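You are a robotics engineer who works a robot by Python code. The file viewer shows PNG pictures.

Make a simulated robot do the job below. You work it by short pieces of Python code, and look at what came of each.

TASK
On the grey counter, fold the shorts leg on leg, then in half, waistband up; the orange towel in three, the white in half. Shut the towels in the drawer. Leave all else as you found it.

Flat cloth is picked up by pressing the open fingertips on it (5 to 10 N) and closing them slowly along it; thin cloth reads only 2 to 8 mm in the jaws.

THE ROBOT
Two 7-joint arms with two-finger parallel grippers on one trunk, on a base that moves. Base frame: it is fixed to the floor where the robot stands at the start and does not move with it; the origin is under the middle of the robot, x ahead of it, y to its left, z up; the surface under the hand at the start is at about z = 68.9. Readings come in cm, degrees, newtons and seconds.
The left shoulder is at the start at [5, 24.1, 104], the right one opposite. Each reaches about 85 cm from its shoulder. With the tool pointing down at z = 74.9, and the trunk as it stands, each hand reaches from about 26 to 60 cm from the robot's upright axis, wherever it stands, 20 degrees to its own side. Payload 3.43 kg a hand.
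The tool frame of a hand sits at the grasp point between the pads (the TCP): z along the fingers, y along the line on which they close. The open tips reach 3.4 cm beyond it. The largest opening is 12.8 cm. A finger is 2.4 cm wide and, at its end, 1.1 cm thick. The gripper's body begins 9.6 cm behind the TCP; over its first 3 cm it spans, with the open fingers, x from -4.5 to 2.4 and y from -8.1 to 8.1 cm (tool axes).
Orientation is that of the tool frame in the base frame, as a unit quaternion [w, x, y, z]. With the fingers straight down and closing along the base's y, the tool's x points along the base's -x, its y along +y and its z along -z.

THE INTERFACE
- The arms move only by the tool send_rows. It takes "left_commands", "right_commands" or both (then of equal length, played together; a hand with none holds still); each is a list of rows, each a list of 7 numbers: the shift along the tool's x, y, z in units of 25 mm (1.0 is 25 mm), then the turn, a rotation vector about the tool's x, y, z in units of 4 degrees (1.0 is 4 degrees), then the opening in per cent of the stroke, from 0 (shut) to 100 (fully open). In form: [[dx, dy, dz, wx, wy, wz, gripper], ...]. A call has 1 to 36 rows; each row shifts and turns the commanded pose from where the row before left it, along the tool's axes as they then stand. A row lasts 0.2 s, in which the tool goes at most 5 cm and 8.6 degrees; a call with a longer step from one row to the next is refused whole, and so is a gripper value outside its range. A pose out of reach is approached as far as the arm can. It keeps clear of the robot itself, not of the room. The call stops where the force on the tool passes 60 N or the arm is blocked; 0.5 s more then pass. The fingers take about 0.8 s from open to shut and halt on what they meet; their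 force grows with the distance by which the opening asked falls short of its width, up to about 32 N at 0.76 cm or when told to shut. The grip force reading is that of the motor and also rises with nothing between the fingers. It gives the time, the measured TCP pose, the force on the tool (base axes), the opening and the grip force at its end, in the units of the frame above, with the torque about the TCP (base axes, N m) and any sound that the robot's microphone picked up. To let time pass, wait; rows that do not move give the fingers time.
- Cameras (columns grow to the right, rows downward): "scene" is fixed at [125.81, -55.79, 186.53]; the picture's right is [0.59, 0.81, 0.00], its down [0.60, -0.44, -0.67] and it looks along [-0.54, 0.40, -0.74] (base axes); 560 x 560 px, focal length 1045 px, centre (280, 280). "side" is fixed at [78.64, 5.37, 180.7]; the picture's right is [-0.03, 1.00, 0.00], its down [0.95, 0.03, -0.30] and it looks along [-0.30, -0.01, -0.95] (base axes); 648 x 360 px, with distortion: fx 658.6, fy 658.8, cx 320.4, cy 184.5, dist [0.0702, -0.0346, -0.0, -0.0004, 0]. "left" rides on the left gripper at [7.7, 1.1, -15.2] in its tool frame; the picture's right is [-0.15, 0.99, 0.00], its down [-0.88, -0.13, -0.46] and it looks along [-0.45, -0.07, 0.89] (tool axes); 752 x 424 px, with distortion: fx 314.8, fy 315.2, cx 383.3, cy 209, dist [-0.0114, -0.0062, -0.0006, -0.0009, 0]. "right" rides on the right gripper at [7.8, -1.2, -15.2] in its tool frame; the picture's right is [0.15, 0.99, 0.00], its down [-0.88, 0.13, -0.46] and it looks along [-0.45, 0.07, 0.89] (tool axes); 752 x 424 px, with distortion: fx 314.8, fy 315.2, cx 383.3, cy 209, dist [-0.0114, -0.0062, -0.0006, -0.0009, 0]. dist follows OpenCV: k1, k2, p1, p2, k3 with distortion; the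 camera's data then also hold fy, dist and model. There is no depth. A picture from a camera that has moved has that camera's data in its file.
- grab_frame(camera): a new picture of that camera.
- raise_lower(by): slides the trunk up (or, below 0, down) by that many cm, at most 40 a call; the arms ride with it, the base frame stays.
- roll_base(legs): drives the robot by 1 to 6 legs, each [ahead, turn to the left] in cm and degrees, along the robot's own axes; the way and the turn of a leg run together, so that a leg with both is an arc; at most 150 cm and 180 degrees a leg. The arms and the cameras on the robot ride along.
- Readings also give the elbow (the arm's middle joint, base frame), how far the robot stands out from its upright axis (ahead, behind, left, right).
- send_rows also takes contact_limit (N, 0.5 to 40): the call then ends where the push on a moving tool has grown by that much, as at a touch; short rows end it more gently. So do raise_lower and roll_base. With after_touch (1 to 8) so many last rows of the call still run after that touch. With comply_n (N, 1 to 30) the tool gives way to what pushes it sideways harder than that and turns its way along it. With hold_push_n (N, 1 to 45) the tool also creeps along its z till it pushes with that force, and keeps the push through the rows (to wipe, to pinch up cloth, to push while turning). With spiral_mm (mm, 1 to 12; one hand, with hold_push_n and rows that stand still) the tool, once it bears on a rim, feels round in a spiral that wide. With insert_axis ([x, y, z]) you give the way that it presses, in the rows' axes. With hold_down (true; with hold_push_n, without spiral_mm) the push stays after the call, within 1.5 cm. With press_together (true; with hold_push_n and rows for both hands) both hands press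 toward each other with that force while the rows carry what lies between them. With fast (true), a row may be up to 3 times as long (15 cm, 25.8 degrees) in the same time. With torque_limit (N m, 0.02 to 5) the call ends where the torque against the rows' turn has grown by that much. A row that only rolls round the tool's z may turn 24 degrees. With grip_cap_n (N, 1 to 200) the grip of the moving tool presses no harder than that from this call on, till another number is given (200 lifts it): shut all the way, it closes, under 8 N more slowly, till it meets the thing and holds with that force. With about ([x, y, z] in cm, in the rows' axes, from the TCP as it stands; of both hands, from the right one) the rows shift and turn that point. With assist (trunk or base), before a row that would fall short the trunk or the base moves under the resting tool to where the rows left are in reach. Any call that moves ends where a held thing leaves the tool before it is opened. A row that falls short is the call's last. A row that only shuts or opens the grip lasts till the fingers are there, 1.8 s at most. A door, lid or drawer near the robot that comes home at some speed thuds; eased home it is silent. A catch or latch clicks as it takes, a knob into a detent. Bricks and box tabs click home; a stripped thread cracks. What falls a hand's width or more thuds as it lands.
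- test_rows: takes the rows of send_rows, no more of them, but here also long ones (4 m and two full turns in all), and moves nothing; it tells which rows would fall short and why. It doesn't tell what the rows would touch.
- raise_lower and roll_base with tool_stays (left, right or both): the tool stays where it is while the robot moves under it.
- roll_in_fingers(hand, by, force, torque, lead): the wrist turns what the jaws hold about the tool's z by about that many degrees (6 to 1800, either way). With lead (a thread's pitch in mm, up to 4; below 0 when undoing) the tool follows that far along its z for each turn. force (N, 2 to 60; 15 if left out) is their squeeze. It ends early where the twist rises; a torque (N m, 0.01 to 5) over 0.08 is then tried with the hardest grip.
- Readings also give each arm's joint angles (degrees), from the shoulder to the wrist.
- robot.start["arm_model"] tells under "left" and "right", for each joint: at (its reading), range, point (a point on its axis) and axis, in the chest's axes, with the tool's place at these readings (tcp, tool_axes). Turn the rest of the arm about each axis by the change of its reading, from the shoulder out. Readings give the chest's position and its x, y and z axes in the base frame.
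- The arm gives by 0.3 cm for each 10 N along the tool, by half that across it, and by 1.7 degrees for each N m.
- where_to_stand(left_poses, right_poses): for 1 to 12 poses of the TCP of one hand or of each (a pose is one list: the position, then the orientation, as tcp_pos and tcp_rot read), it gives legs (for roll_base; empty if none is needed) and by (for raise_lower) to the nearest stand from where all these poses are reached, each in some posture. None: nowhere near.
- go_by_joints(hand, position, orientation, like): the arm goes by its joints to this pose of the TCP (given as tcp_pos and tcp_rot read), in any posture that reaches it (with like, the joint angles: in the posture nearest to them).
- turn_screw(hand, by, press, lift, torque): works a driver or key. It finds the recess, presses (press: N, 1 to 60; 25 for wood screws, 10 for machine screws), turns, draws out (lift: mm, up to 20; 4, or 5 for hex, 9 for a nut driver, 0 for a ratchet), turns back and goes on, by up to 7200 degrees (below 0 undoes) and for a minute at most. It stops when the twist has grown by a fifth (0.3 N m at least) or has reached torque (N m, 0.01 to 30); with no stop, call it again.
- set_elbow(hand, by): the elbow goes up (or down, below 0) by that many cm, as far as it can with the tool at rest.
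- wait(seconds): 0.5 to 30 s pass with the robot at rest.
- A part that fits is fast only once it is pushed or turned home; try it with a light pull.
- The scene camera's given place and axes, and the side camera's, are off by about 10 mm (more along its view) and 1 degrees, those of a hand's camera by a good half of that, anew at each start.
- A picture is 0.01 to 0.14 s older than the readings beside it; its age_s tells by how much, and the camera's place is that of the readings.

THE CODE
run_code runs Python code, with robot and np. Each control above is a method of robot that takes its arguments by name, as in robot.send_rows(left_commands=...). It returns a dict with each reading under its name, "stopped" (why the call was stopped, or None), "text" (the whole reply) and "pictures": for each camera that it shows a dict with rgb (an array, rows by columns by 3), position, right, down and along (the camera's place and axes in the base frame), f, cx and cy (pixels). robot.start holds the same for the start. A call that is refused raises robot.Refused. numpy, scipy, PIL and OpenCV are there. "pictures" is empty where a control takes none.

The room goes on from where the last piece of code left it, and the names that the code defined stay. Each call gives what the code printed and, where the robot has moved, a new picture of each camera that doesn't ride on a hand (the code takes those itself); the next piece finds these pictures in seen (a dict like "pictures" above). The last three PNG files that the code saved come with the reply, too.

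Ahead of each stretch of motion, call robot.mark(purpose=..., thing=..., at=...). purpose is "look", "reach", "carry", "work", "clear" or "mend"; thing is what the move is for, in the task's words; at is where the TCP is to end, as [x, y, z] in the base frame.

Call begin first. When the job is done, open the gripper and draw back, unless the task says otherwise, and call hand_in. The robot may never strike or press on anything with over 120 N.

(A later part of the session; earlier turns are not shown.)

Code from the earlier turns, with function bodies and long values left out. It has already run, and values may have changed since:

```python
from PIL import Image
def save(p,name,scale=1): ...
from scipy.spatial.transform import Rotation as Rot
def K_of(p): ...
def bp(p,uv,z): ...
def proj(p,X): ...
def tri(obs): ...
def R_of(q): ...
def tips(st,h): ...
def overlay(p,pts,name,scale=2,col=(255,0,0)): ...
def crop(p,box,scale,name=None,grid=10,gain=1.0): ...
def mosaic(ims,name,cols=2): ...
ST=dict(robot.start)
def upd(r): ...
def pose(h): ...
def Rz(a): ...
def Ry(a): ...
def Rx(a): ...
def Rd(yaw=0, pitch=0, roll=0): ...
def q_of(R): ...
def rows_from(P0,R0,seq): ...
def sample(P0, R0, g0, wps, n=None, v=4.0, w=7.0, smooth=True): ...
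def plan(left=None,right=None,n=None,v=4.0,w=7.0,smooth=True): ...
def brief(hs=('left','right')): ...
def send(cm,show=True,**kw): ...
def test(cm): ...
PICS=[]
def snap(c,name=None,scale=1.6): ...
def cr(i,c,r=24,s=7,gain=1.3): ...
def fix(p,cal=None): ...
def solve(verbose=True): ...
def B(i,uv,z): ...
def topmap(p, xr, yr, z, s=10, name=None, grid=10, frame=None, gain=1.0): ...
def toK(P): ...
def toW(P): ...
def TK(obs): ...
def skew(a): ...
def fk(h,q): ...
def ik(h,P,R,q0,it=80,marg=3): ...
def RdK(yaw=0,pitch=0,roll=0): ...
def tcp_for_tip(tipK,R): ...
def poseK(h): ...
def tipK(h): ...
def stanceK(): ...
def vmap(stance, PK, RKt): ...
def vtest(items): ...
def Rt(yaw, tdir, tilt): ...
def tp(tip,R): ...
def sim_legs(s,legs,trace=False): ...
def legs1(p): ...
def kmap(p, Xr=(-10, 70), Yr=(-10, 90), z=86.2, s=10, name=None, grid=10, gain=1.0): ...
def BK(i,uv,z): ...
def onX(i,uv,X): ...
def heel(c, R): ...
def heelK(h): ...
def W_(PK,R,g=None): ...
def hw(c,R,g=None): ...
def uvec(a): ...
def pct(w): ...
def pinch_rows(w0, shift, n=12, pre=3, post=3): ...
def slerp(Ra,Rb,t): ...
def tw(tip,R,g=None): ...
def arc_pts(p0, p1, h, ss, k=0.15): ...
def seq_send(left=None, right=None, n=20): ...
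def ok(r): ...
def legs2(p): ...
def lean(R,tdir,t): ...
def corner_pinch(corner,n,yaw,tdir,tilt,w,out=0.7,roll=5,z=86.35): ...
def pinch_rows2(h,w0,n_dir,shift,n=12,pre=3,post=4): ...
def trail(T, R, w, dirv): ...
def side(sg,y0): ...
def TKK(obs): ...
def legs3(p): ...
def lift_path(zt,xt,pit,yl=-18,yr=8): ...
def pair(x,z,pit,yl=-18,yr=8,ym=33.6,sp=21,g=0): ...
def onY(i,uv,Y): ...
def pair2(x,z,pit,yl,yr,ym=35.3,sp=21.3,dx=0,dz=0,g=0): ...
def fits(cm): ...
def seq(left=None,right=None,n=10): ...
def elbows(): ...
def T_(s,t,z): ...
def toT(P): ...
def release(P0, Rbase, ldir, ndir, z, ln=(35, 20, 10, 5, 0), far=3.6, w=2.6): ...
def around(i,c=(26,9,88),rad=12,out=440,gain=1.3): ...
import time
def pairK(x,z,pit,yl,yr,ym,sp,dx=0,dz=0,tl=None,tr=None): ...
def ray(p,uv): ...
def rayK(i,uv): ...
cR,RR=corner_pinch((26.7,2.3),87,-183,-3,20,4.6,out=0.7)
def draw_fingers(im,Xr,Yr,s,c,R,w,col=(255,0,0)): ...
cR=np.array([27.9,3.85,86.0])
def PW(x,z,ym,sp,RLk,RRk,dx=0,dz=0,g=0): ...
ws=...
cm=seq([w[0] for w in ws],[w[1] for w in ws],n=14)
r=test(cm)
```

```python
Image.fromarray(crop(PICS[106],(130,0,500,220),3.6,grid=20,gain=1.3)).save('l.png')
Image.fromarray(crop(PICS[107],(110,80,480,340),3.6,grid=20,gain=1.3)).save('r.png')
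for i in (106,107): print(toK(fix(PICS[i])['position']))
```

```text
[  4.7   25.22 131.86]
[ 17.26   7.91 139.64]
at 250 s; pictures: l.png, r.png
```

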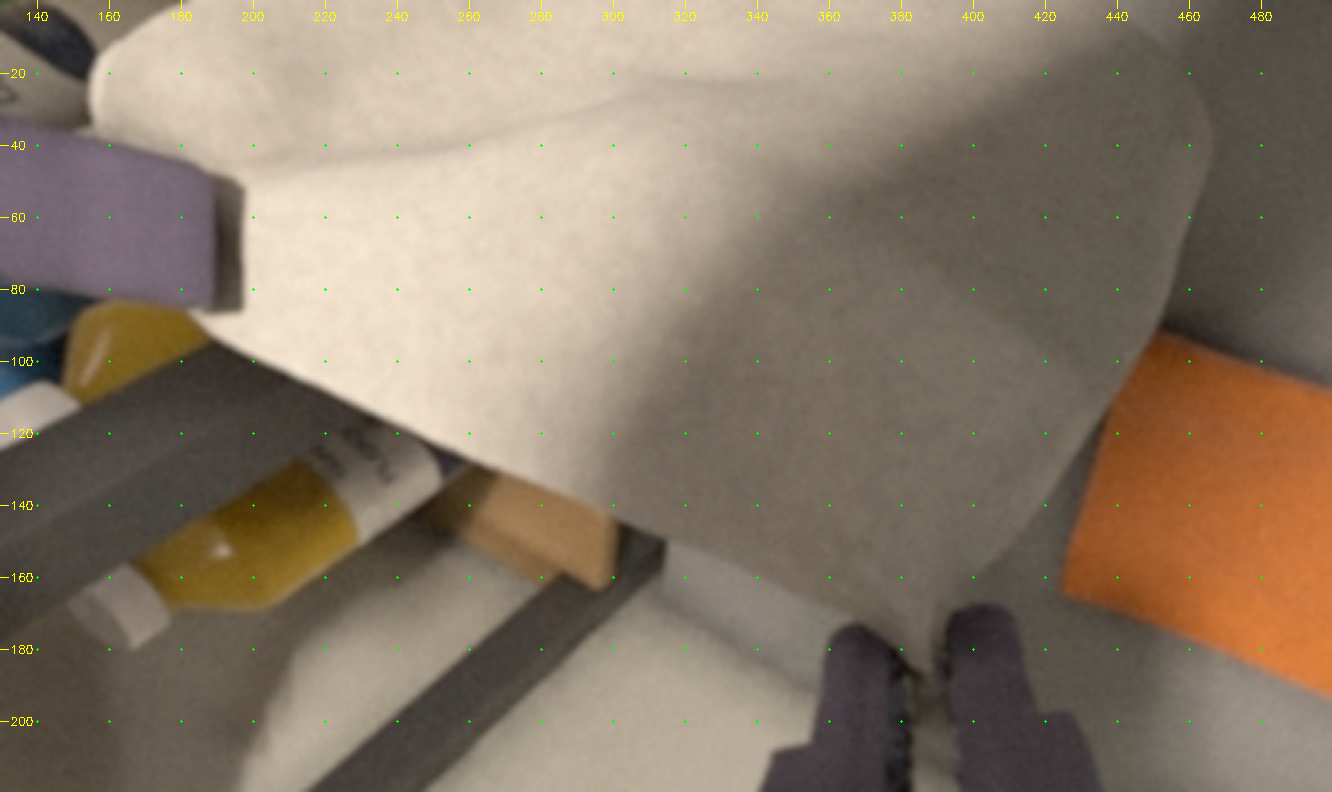

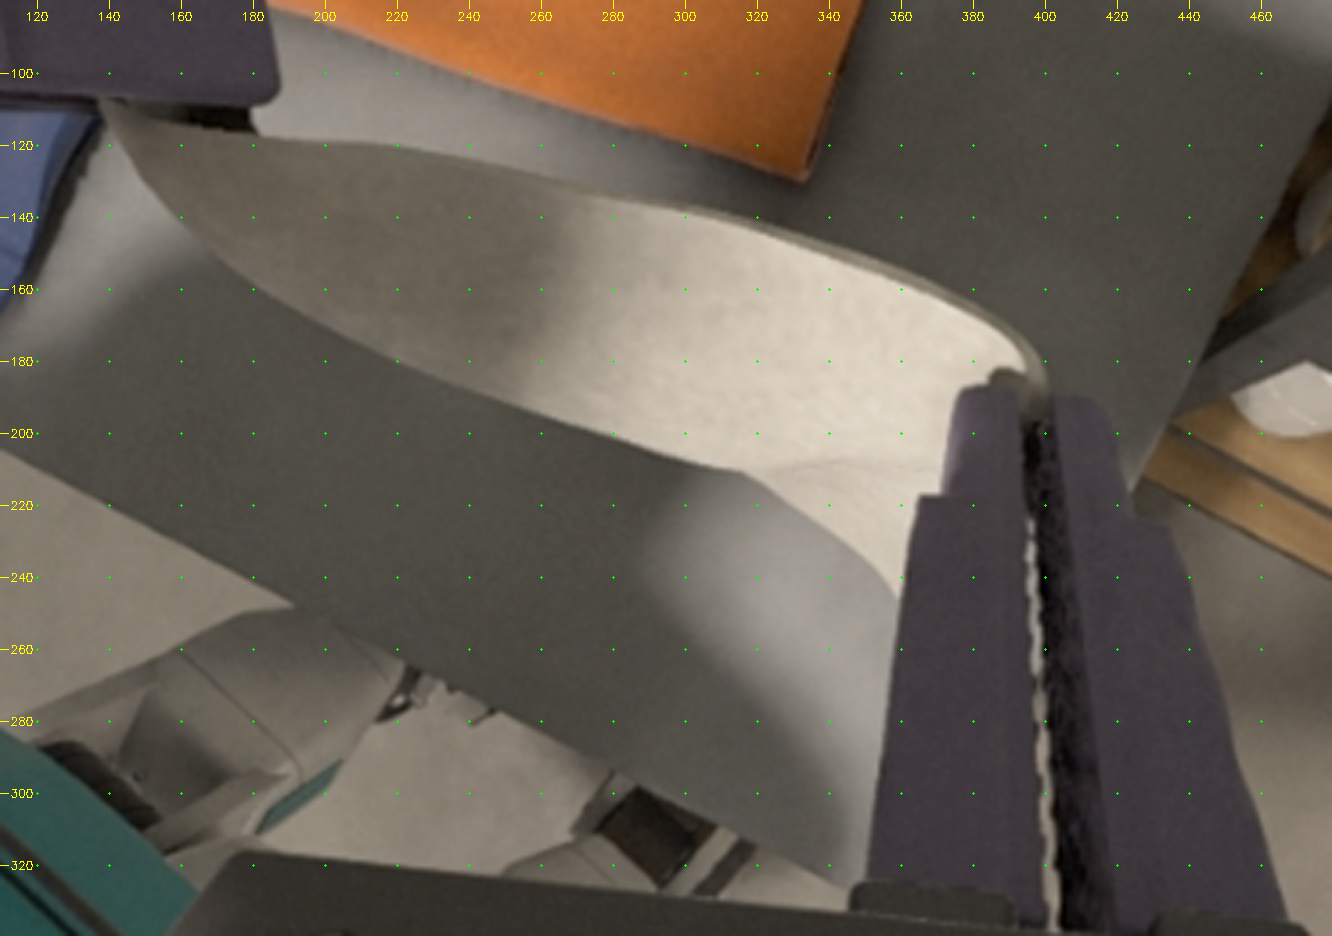

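```python
def curve_match(i,pts,j,poly,tr=(15,70)):
    poly=np.array(poly,float);out=[]
    dense=np.vstack([np.linspace(poly[k],poly[k+1],40) for k in range(len(poly)-1)])
    for uv in pts:
        c_,d_=rayK(i,np.array(uv,float));t=np.arange(*tr,0.05);X=c_+d_*t[:,None]
        q=proj(fix(PICS[j]),toW(X));dd=np.linalg.norm(q[:,None]-dense[None],axis=2).min(1);k=dd.argmin()
        out.append(X[k]);print(uv,X[k],round(dd[k],1),q[k])
    return np.array(out)
E=curve_match(107,[(150,113),(180,118),(220,121),(260,130),(300,137),(330,146),(360,158),(385,170),(398,183)],106,[(385,186),(378,180),(360,170),(315,150),(280,137),(250,124),(220,108),(190,94),(183,88)])
print(np.linalg.norm(np.diff(E,axis=0),axis=1).sum())
E2=curve_match(107,[(140,112),(150,132),(175,155),(210,176),(250,192),(300,208),(315,210),(340,230),(358,245)],106,[(392,180),(395,170),(410,150),(435,115),(452,88),(463,55),(466,35),(455,15),(440,0)])
```

```text
(150, 113) [ 17.08  22.88 120.31] 0.2 [376.93 179.44]
(180, 118) [ 17.67  21.46 119.83] 0.2 [356.6  168.62]
(220, 121) [ 18.72  19.62 119.08] 0.1 [333.47 158.16]
(260, 130) [ 19.44  17.17 118.86] 0.2 [301.33 145.  ]
(300, 137) [ 20.31  14.75 118.53] 0.4 [273.43 134.14]
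(330, 146) [ 20.72  12.7  118.5 ] 0.3 [249.13 123.88]
(360, 158) [ 20.97  10.56 118.37] 0.3 [225.64 110.97]
(385, 170) [ 21.01   8.67 118.53] 0.1 [202.36  99.63]
(398, 183) [ 20.58   7.49 118.9 ] 0.2 [183.42  88.65]
16.466307141337754
(140, 112) [ 16.85  23.63 120.07] 1.1 [391.92 181.13]
(150, 132) [ 15.96  23.56 118.6 ] 0.1 [406.92 154.17]
(175, 155) [ 15.07  23.65 115.02] 0.2 [436.56 112.21]
(210, 176) [ 14.39  23.16 109.84] 0.3 [459.19  66.59]
(250, 192) [ 14.3   21.47 103.78] 0.1 [462.59  28.79]
(300, 208) [14.95 17.11 97.23] 4.8 [438.56  -4.54]
(315, 210) [15.5  15.82 93.8 ] 12.0 [436.32 -11.39]
(340, 230) [14.34 11.64 88.86] 51.0 [422.67 -47.92]
(358, 245) [13.27  7.98 85.03] 81.3 [410.76 -75.81]
at 250 s; pictures: none, as the robot has not moved
```

```python
S_=tuple(stanceK())
def pk(x,z,ym,sp,l,r,dx=0,dz=0): return tp([x,ym+sp/2,z],Rt(*l)),tp([x+dx,ym-sp/2,z+dz],Rt(*r))
cands={
'F':[(21,127,16,17.7,(60,-35,35),(-170,20,33)),(15,117,16,17.7,(60,-45,25),(-170,30,20)),(5,104,16,17.7,(60,-90,20),(-170,70,10)),(12,100,16,17.7,(55,-60,20),(-160,50,12)),(21,88,16,17.7,(45,-25,30),(-140,30,28))],
}
for k,v in cands.items():
    for S2 in (S_,tuple(sim_legs(S_,[[-8,0]]))):
        print(k,np.round(S2,1));vtest([(S2,*pk(*a)) for a in v])
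```

```text
F [-22.9  31.6 -14.7]
every row is in reach
F [-30.7  33.7 -14.7]
every row is in reach
at 252 s; pictures: scene, side
```

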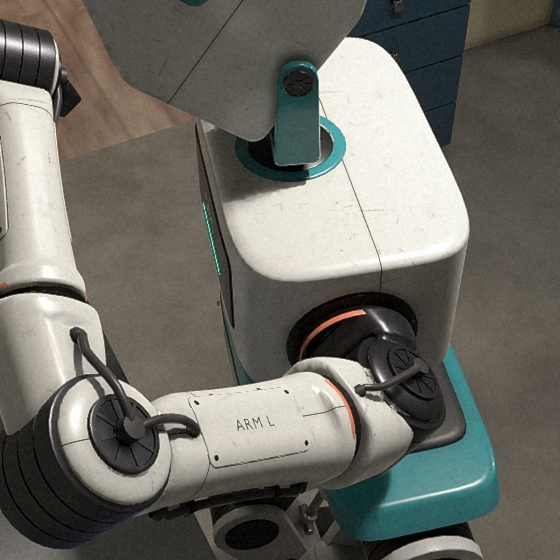

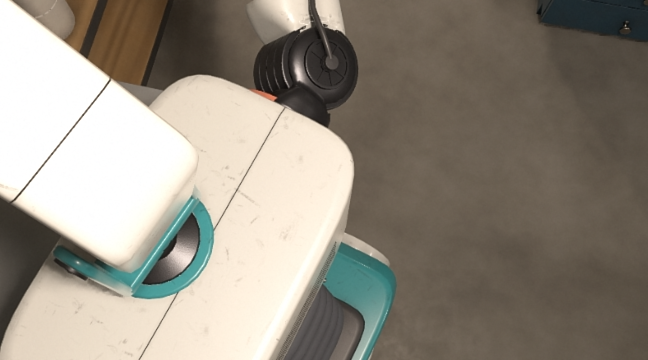

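```python
def anchors(L,R):
    (PL,RL_),(PR,RR_)=L,R
    return PL+RL_@np.array([1.2,0,2.6]),PR+RR_@np.array([1.2,0,3.2])
aL,aR=anchors(poseK('left'),poseK('right'));print(aL,aR,np.linalg.norm(aL-aR), np.linalg.norm(aL-E[0]),np.linalg.norm(aR-E[-1]))
def pa(x,z,ym,d,l,r,dx=0,dz=0,g=0):
    # both hands placed by the points where the towel's top edge leaves the pads
    RL_,RR_=Rt(*l),Rt(*r)
    return (np.array([x,ym+d/2,z])-RL_@np.array([1.2,0,2.6]),RL_),(np.array([x+dx,ym-d/2,z+dz])-RR_@np.array([1.2,0,3.2]),RR_)
def paW(*a,**k):
    L,R=pa(*a,**k);return W_(*L,0),W_(*R,0)
print([toK(w[0]) for w in paW(21,128,16,16.6,(60,-35,35),(-170,20,33))])
```

```text
[ 17.6   22.89 119.33] [ 20.01   7.19 119.53] 15.883062894166077 1.108239984427953 0.8953961818580456
[array([ 20.39,  26.18, 130.07]), array([ 18.36,   6.96, 130.04])]
at 252 s; pictures: none, as the robot has not moved
```

```python
L,R=paW(20.5,128.5,16,16.6,(60,-35,35),(-170,20,33))
cm=seq([L],[R],n=8)
r=test(cm)
if ok(r):
    robot.mark(purpose='work',thing='white towel',at=L[0].tolist())
    send(cm)
    a=snap('left','l.png');b=snap('right','r.png')
    print(tipK('left'),tipK('right'))
```

```text
8 rows: every row is in reach
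left P [ 56.1  -44.88 130.59] z [-0.41 -0.4  -0.82] y [ 0.52  0.63 -0.58] F [-2.0, 1.1, -1.6] w 0.48 gf 14.3 elb [91.6, -42.2, 135.8] J [133.8, 27.3, -77.0, 94.3, -75.3, 95.9, -31.4]
right P [ 37.53 -39.44 130.53] z [ 0.09 -0.54 -0.84] y [-1.   -0.01 -0.09] F [-1.9, -0.2, 1.0] w 0.48 gf 5.0 elb [21.0, -7.0, 132.8] J [131.4, 39.2, -79.4, 89.8, -68.7, 93.9, 35.3]
t 253.6 base [69.32, -3.86, -115.3] chest [69.31, -3.69, 115.79] stopped None
pic 108 left
pic 109 right
[ 21.42  25.05 127.81] [ 19.63   7.56 127.69]
at 254 s; pictures: scene, side, l.png, r.png
```

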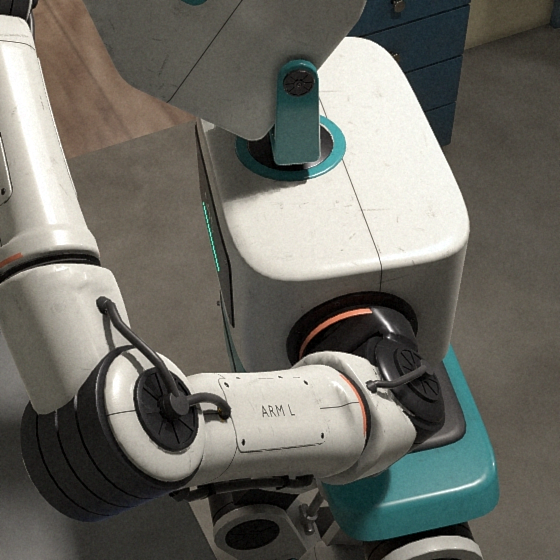

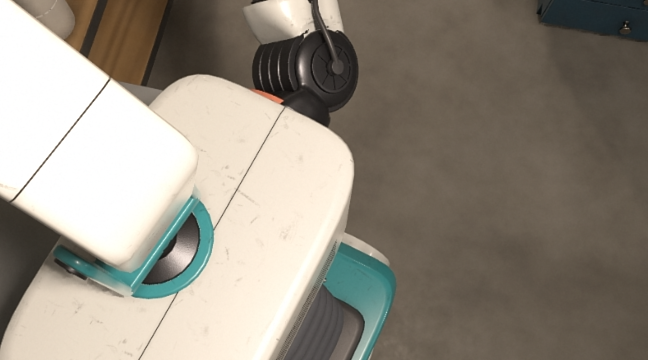

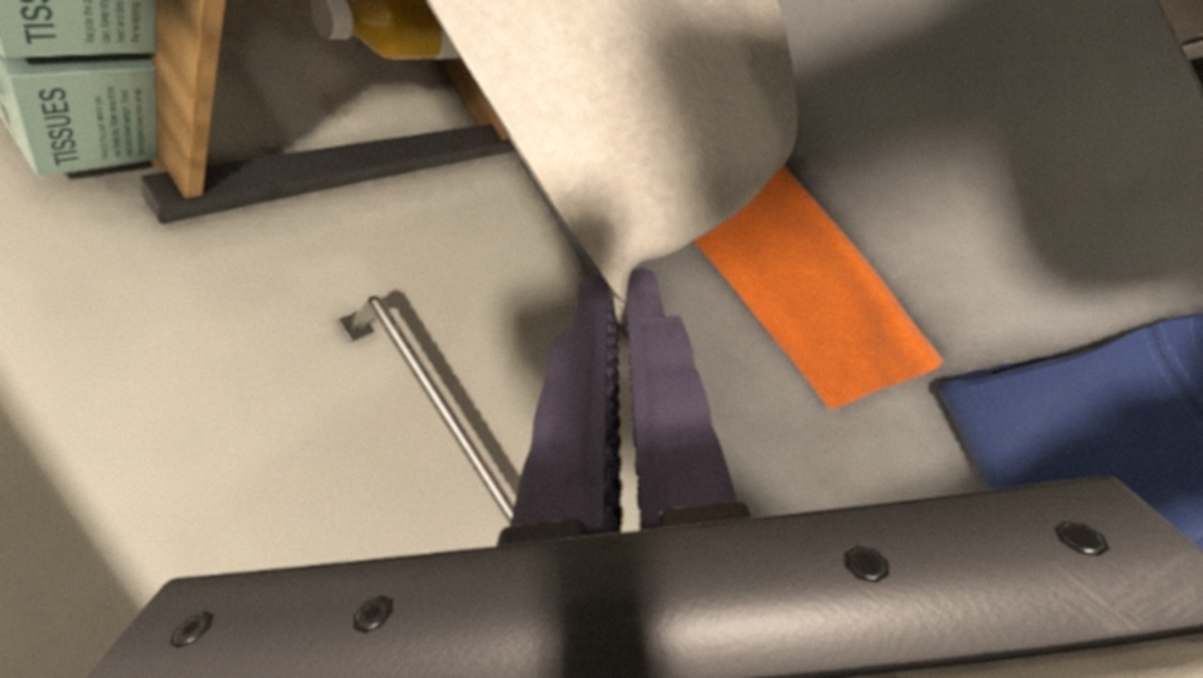

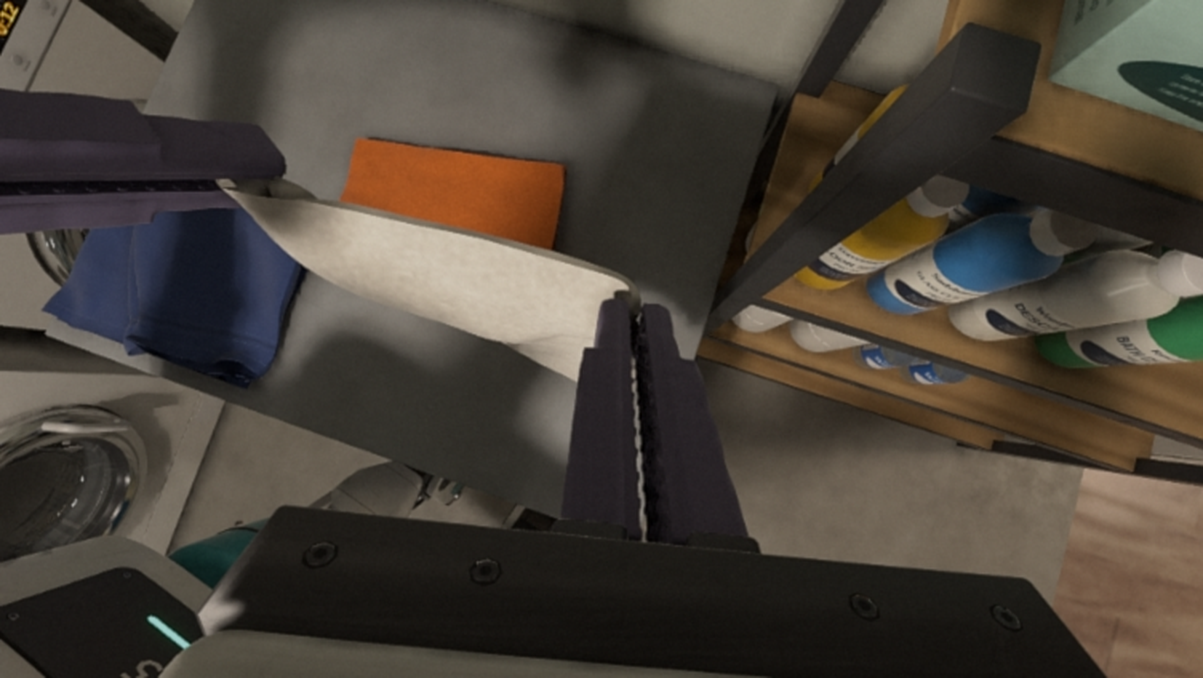

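```python
robot.mark(purpose='carry',thing='white towel',at=toW([7,29,130]).tolist())
r=upd(robot.roll_base(legs=[[-16,0]]))
print(r['stopped'],stanceK(),tipK('left'),tipK('right'),ST['left_width'],ST['right_width'])
a=snap('left','l.png');b=snap('right','r.png');c=snap('scene');d=snap('side')
```

```text
None [-38.76  35.79 -14.63] [  5.94  29.3  127.84] [  4.17  11.77 127.69] 0.43 0.48
pic 110 left
pic 111 right
pic 112 scene
pic 113 side
at 257 s; pictures: scene, side, l.png, r.png
```

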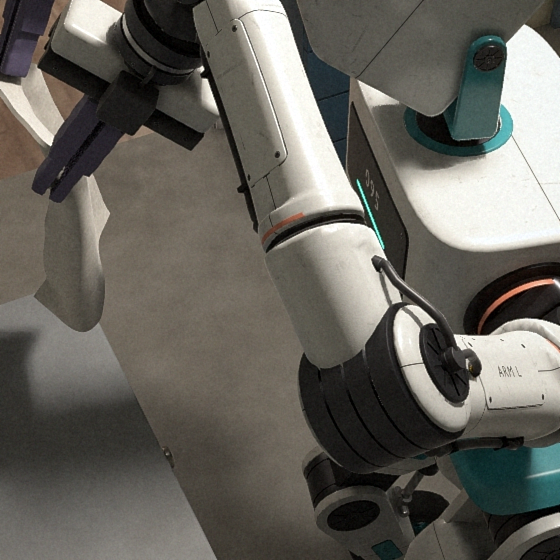

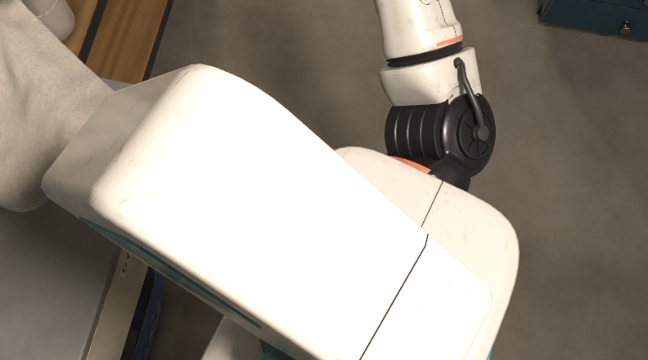

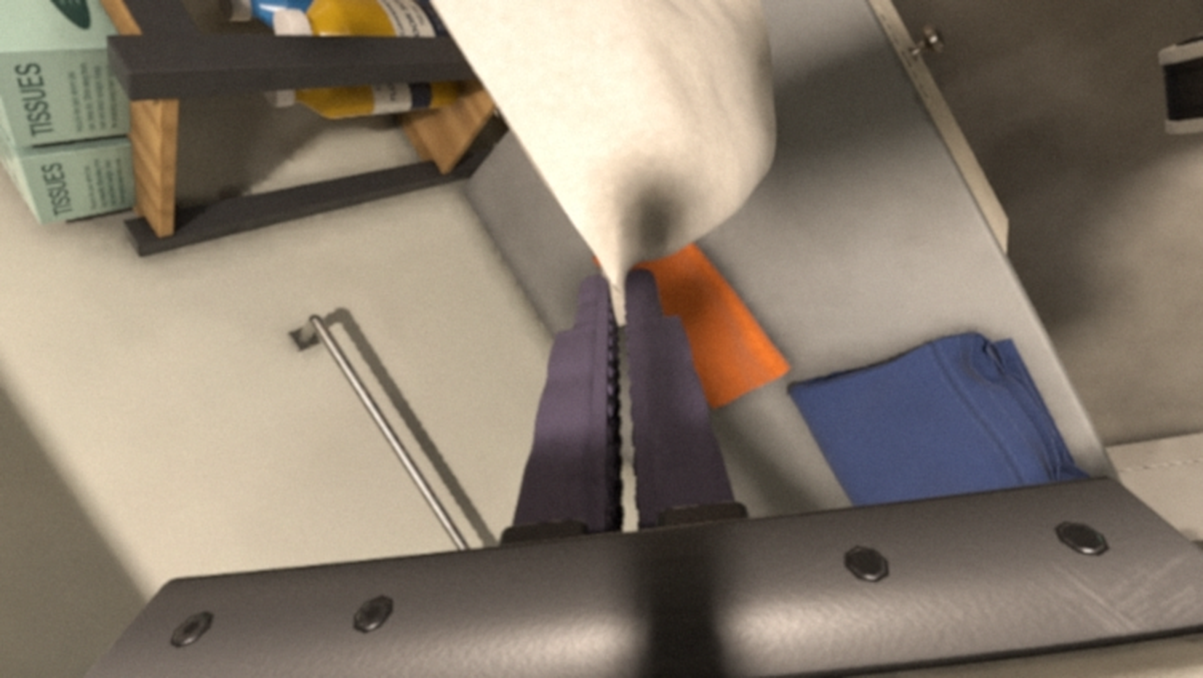

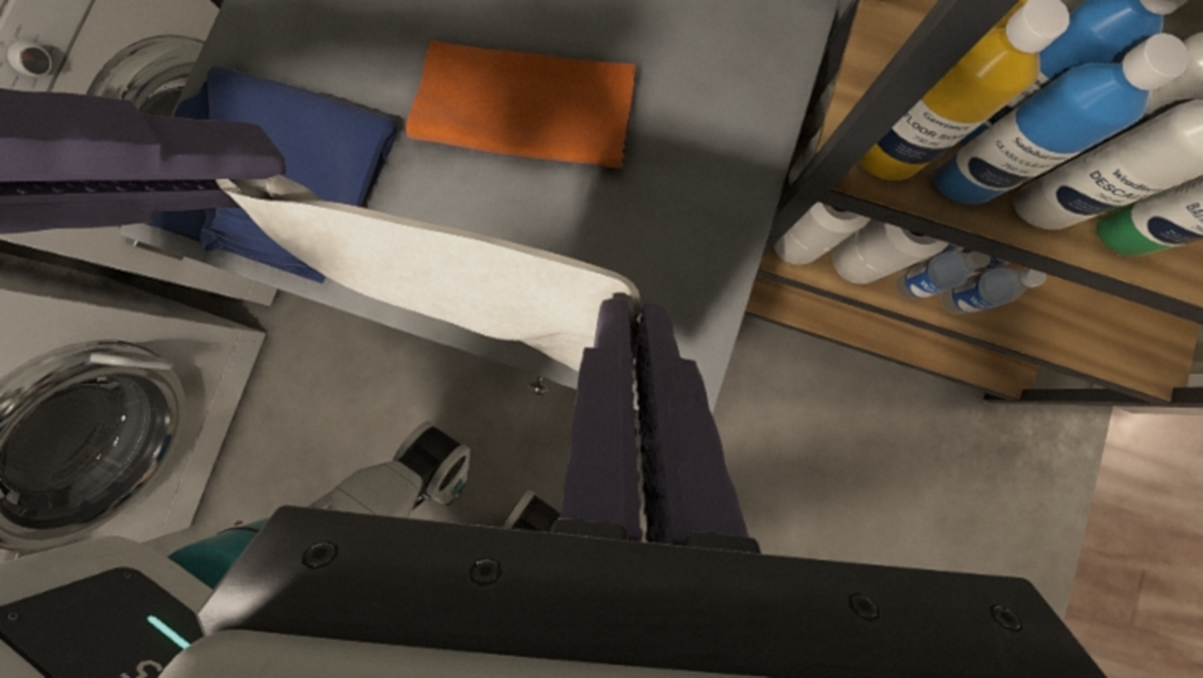

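```python
Image.fromarray(crop(PICS[112],(0,40,200,360),3.6,grid=20,gain=1.3)).save('a.png')
Image.fromarray(crop(PICS[113],(0,0,200,260),4,grid=20,gain=1.2)).save('b.png')
Image.fromarray(crop(PICS[111],(110,80,480,280),3.6,grid=20,gain=1.0)).save('r.png')
```

```text
at 257 s; pictures: a.png, b.png, r.png
```

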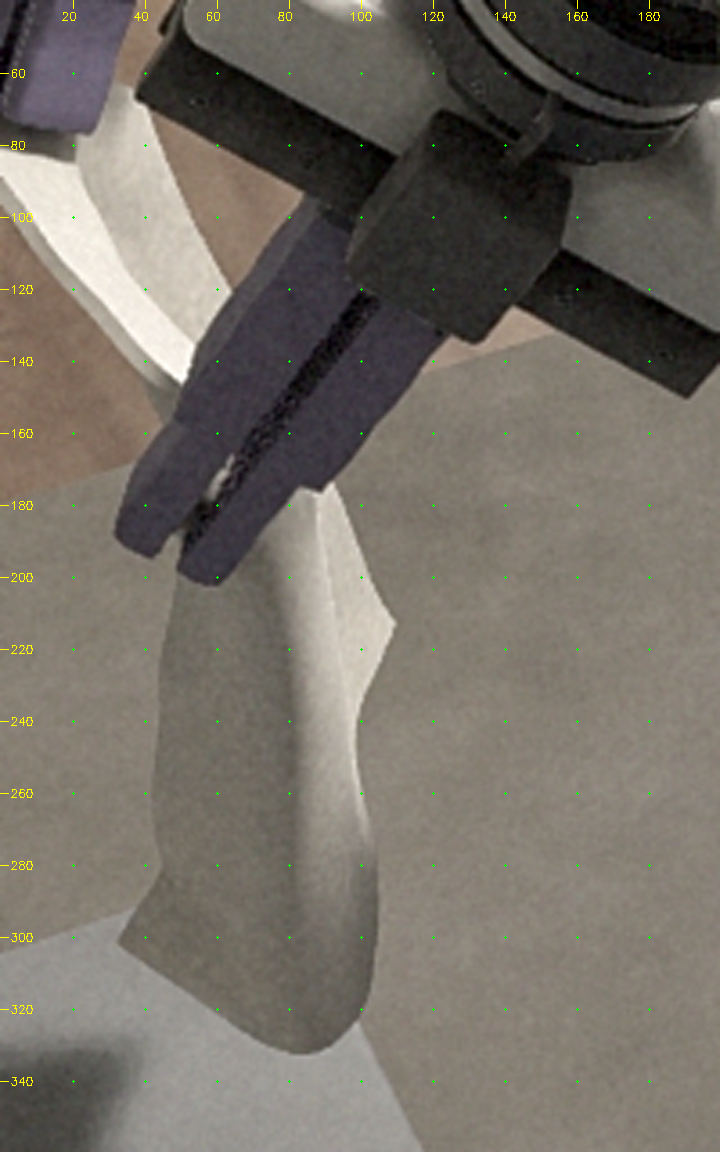

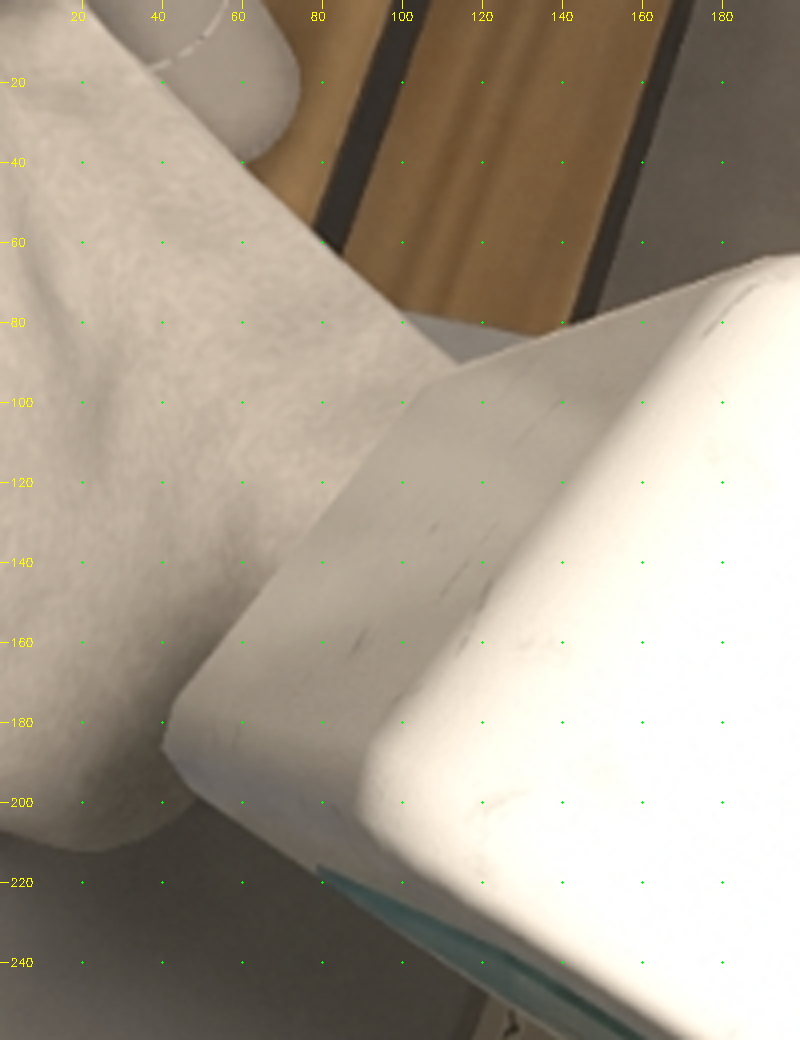

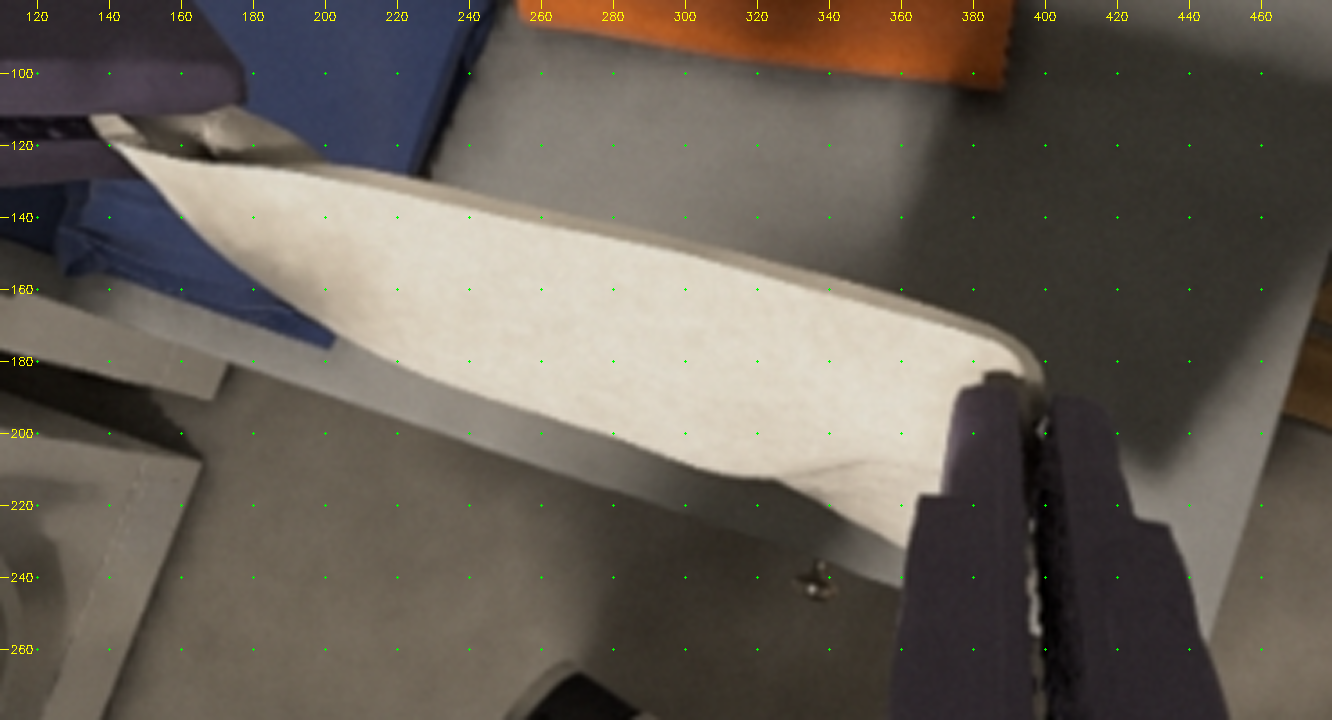

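```python
for nm,uv in (('BL',(33,302)),('low',(85,332)),('side',(104,300)),('BR',(110,213)),('notch',(99,240)),('edge280',(45,280)),('edge240',(44,240)),('edge200',(49,200))):
    print(nm,[np.round(BK(112,np.array(uv,float),z),1).tolist() for z in (88,92,96,100,104,112)])
print('side cam',toK(fix(PICS[113])['position']))
E3=curve_match(113,[(22,2),(60,40),(100,76),(113,90)],112,[(28,63),(38,64),(52,95),(64,120),(92,175),(104,202),(110,213)],tr=(50,110))
print()
E4=curve_match(113,[(0,207),(25,212),(45,202)],112,[(75,190),(88,190),(95,230),(100,262),(104,290),(102,315),(92,330)],tr=(50,110))
print()
E5=curve_match(111,[(160,140),(180,160),(220,181),(260,195),(300,208),(322,212),(345,226),(360,232)],113,[(0,207),(25,212),(45,202),(70,185)],tr=(15,70))
```

```text
BL [[6.6, 3.8, 88.0], [7.0, 7.5, 92.0], [7.5, 11.3, 96.0], [7.9, 15.0, 100.0], [8.3, 18.7, 104.0], [9.2, 26.2, 112.0]]
low [[2.4, 11.4, 88.0], [3.0, 14.8, 92.0], [3.6, 18.2, 96.0], [4.2, 21.7, 100.0], [4.8, 25.1, 104.0], [6.0, 31.9, 112.0]]
side [[-1.5, 7.5, 88.0], [-0.7, 11.1, 92.0], [0.0, 14.6, 96.0], [0.8, 18.2, 100.0], [1.6, 21.8, 104.0], [3.1, 29.0, 112.0]]
BR [[-7.6, -7.1, 88.0], [-6.6, -2.9, 92.0], [-5.6, 1.2, 96.0], [-4.6, 5.4, 100.0], [-3.6, 9.6, 104.0], [-1.6, 18.0, 112.0]]
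notch [[-4.5, -2.9, 88.0], [-3.7, 1.1, 92.0], [-2.8, 5.1, 96.0], [-1.9, 9.1, 100.0], [-1.0, 13.1, 104.0], [0.8, 21.2, 112.0]]
edge280 [[4.1, 0.8, 88.0], [4.6, 4.7, 92.0], [5.2, 8.6, 96.0], [5.7, 12.4, 100.0], [6.2, 16.3, 104.0], [7.3, 24.0, 112.0]]
edge240 [[2.0, -6.2, 88.0], [2.6, -2.0, 92.0], [3.2, 2.1, 96.0], [3.9, 6.3, 100.0], [4.5, 10.4, 104.0], [5.7, 18.7, 112.0]]
edge200 [[-1.0, -13.3, 88.0], [-0.3, -8.9, 92.0], [0.5, -4.5, 96.0], [1.2, -0.0, 100.0], [1.9, 4.4, 104.0], [3.4, 13.3, 112.0]]
side cam [-33.08  39.2  180.32]
(22, 2) [  1.14  11.17 126.26] 0.4 [40.5  70.24]
(60, 40) [ -0.1   11.3  120.11] 0.2 [ 63.3  118.08]
(100, 76) [ -1.72  11.15 112.57] 0.7 [ 88.51 169.08]
(113, 90) [ -2.35  11.31 109.59] 0.2 [ 98.31 188.96]

(0, 207) [  2.71  28.26 114.4 ] 0.2 [101.9  276.46]
(25, 212) [  4.02  26.93 106.58] 0.0 [ 95.04 325.4 ]
(45, 202) [  2.71  25.14 105.58] 0.7 [102.63 315.33]

(160, 140) [  3.78  32.22 123.68] 79.4 [-78.44 219.06]
(180, 160) [  2.82  31.41 121.7 ] 52.9 [-51.68 218.19]
(220, 181) [  2.27  29.62 117.71] 17.4 [-16.62 212.07]
(260, 195) [  2.32  27.83 111.94] 0.2 [ 15.84 210.14]
(300, 208) [  2.5   24.79 105.45] 0.0 [ 48.21 199.82]
(322, 212) [  3.06  22.6  101.69] 0.2 [ 61.91 190.66]
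(345, 226) [ 2.2  19.15 98.29] 19.8 [ 86.9  174.77]
(360, 232) [ 2.08 16.83 95.62] 35.9 [ 99.97 165.26]
at 257 s; pictures: none, as the robot has not moved
```

```python
S_=tuple(stanceK())
path=[(14,121,20.5,16.2,(80,-45,32),(-130,35,30)),(21.5,113.5,20,16.2,(105,-55,30),(-92,50,28)),(13,99,18,16.2,(120,-55,27),(-68,55,25)),(3.5,88.5,16,16.2,(135,-45,25),(-45,45,28))]
vtest([(S_,*pa(*a)) for a in path])
ws=[paW(*a) for a in path[:2]]
cm=seq([w[0] for w in ws],[w[1] for w in ws],n=13)
r=test(cm)
def anchor_trace(cm):
    out=[]
    st={h:list(poseK(h)) for h in('left','right')}
    for k in range(len(cm['left_commands'])):
        for h in st:
            row=np.array(cm[h+'_commands'][k]);P,R=st[h];st[h]=[P+R@row[:3]*2.5,R@Rot.from_rotvec(row[3:6]*4,degrees=True).as_matrix()]
        a_,b_=anchors(st['left'],st['right']);out.append(round(np.linalg.norm(a_-b_),1))
    return out
print(anchor_trace(cm))
```

```text
every row is in reach
13 rows: every row is in reach
[np.float64(16.6), np.float64(16.5), np.float64(16.4), np.float64(16.4), np.float64(16.3), np.float64(16.2), np.float64(16.2), np.float64(16.1), np.float64(16.1), np.float64(16.1), np.float64(16.2), np.float64(16.2), np.float64(16.2)]
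at 260 s; pictures: scene, side
```

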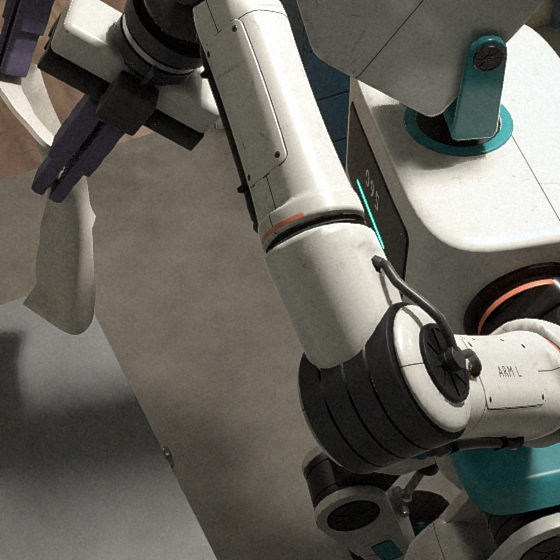

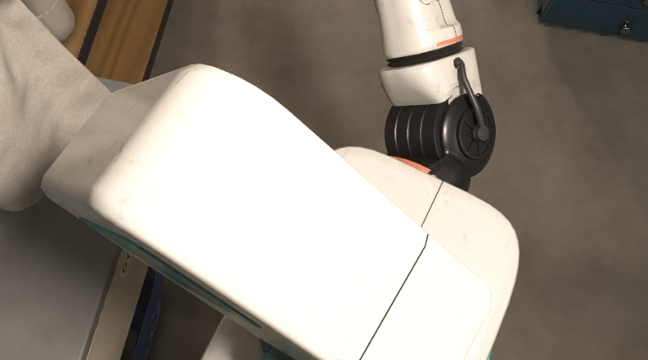

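```python
c=snap('scene');d=snap('side');b=snap('right')
Image.fromarray(crop(c,(0,40,200,360),3.6,grid=20,gain=1.3)).save('a.png')
Image.fromarray(crop(d,(0,0,200,260),4,grid=20,gain=1.2)).save('b.png')
```

```text
pic 114 scene
pic 115 side
pic 116 right
at 262 s; pictures: a.png, b.png
```

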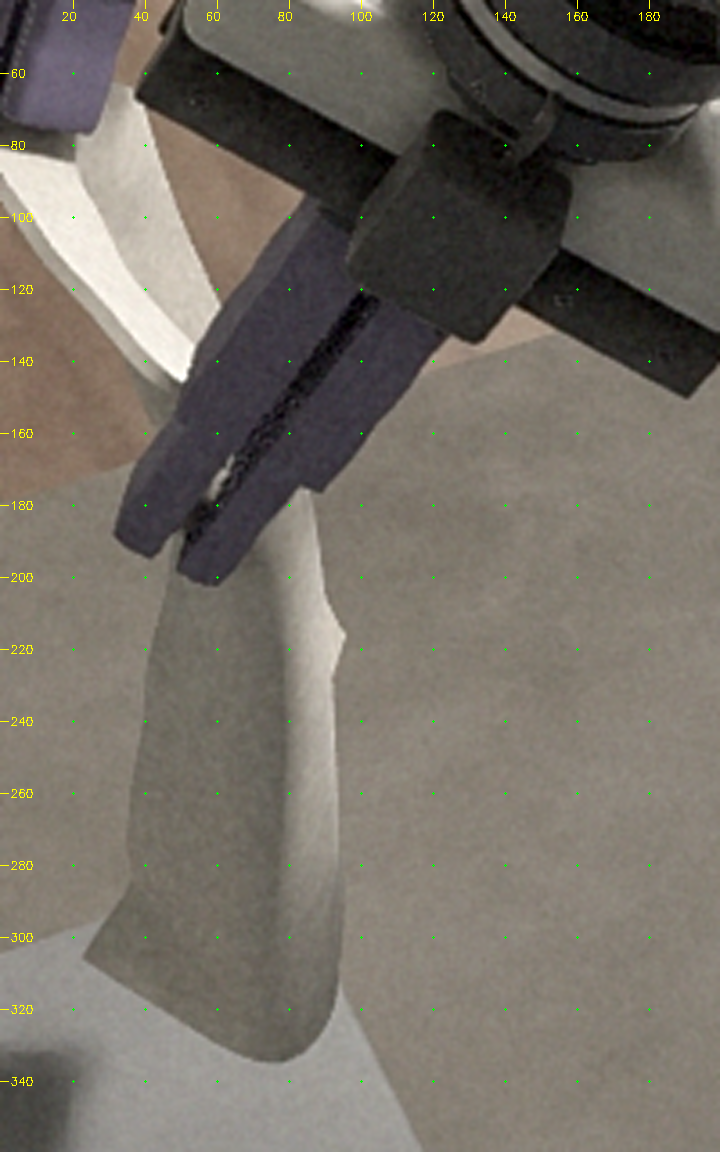

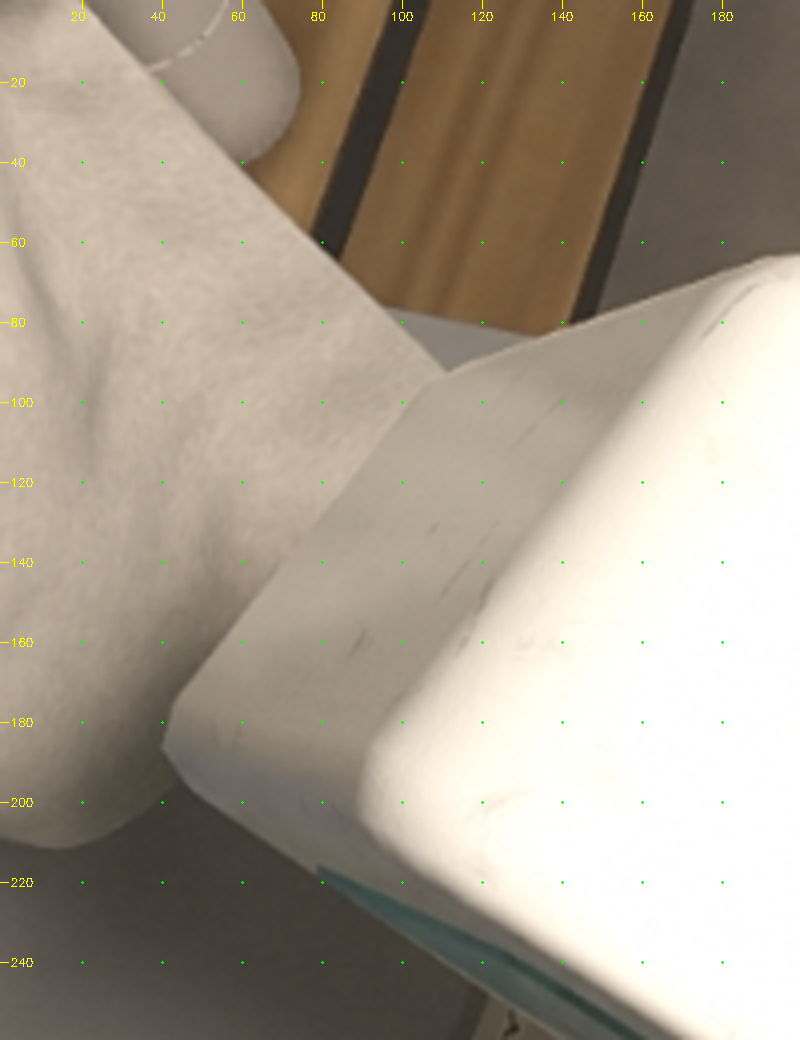

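```python
path[1]=(21,115,20,16.2,(105,-55,30),(-92,50,28))
ws=[paW(*a) for a in path[:2]]
cm=seq([w[0] for w in ws],[w[1] for w in ws],n=14)
r=test(cm)
if ok(r):
    robot.mark(purpose='work',thing='white towel',at=ws[-1][0][0].tolist())
    send(cm)
    time.sleep(1.0)
    a=snap('left','l.png');b=snap('right','r.png')
    print(tipK('left'),tipK('right'))
```

```text
14 rows: every row is in reach
left P [ 60.05 -45.87 116.65] z [-0.45 -0.21 -0.87] y [-0.12  0.98 -0.17] F [0.4, 0.9, -1.5] w 0.38 gf 31.7 elb [97.8, -33.1, 126.5] J [112.3, 30.7, -84.6, 79.3, -79.5, 80.3, -8.4]
right P [ 39.84 -42.08 117.28] z [ 0.3  -0.37 -0.88] y [-0.27 -0.92  0.29] F [-0.3, -0.3, 0.4] w 0.46 gf 4.1 elb [33.4, -6.1, 125.6] J [108.2, 17.3, -77.9, 43.7, -74.1, 91.2, -70.6]
t 265.4 base [76.31, 10.99, -115.2] chest [76.19, 10.81, 115.79] stopped None
pic 117 left
pic 118 right
[ 21.03  28.85 113.7 ] [ 21.09  10.9  114.28]
at 267 s; pictures: scene, side, l.png, r.png
```

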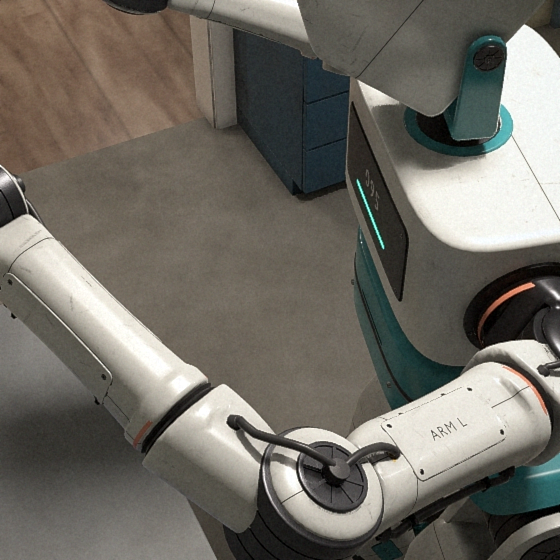

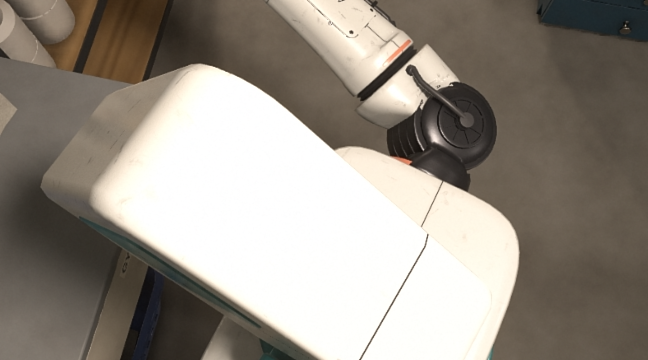

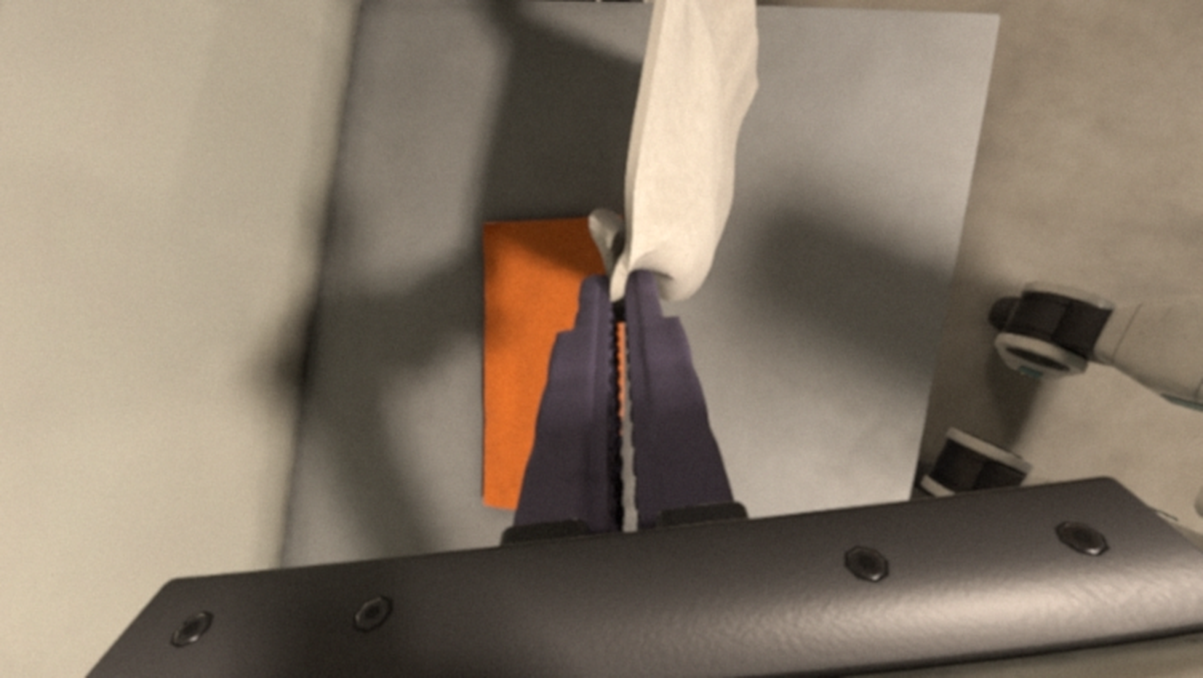

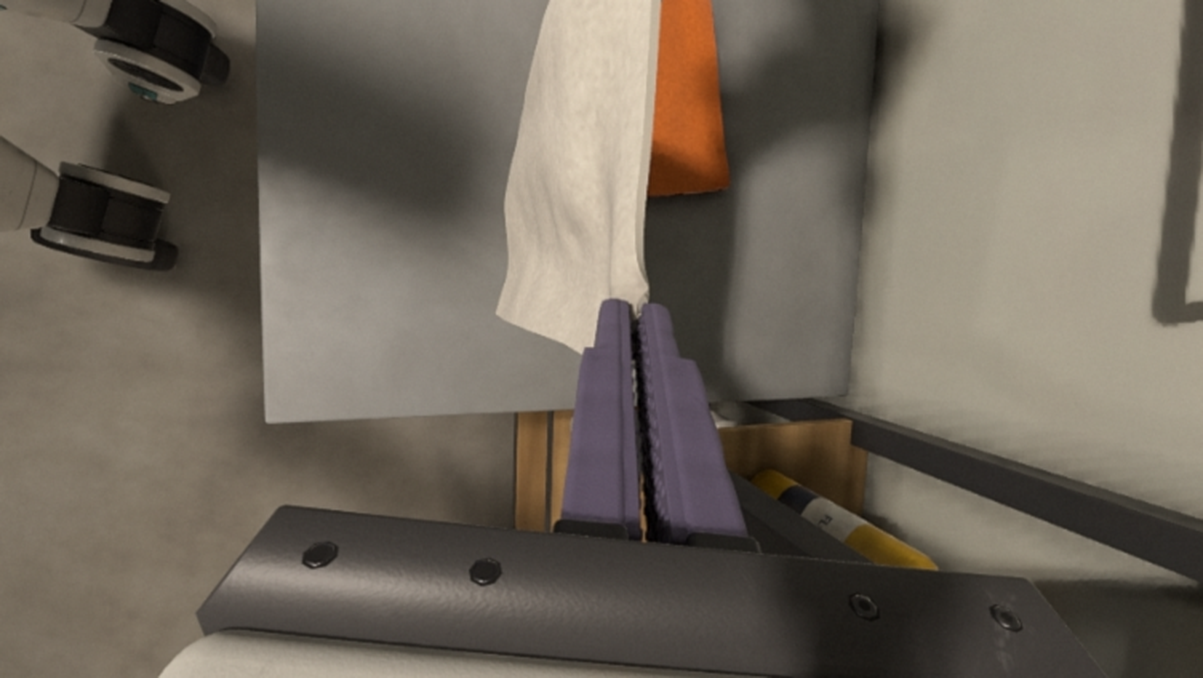

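```python
d=snap('side')
print(TKK([(117,np.array((759,85))/1.6),(118,np.array((496,314))/1.6)]), TKK([(117,np.array((759,85))/1.6),(118,np.array((496,314))/1.6),(d['id'],(16,109))]))
E5=curve_match(118,[np.array(q)/1.6 for q in [(508,265),(503,210),(512,160),(525,100),(535,40),(548,2)]],117,np.array([(759,85),(742,125),(735,170),(730,210),(712,262),(695,292),(675,301)])/1.6,tr=(15,60))
Image.fromarray(crop(PICS[117],(330,0,520,230),4,grid=20,gain=1.1)).save('l.png')
```

```text
pic 119 side
(array([18.05, 10.11, 91.94]), np.float64(0.6)) (array([18.05, 10.07, 91.66]), np.float64(0.8))
[317.5  165.62] [18.75 14.03 93.91] 1.0 [462.84  77.71]
[314.38 131.25] [18.62 18.52 91.38] 0.1 [457.45 121.02]
[320. 100.] [20.96 25.29 79.46] 0.0 [436.28 179.11]
[328.12  62.5 ] [19.73 26.35 94.33] 0.0 [436.57 178.68]
[334.38  25.  ] [ 18.08  24.97 107.06] 0.0 [449.64 150.37]
[342.5    1.25] [ 18.94  27.58 105.85] 0.1 [434.27 182.47]
at 267 s; pictures: l.png
```

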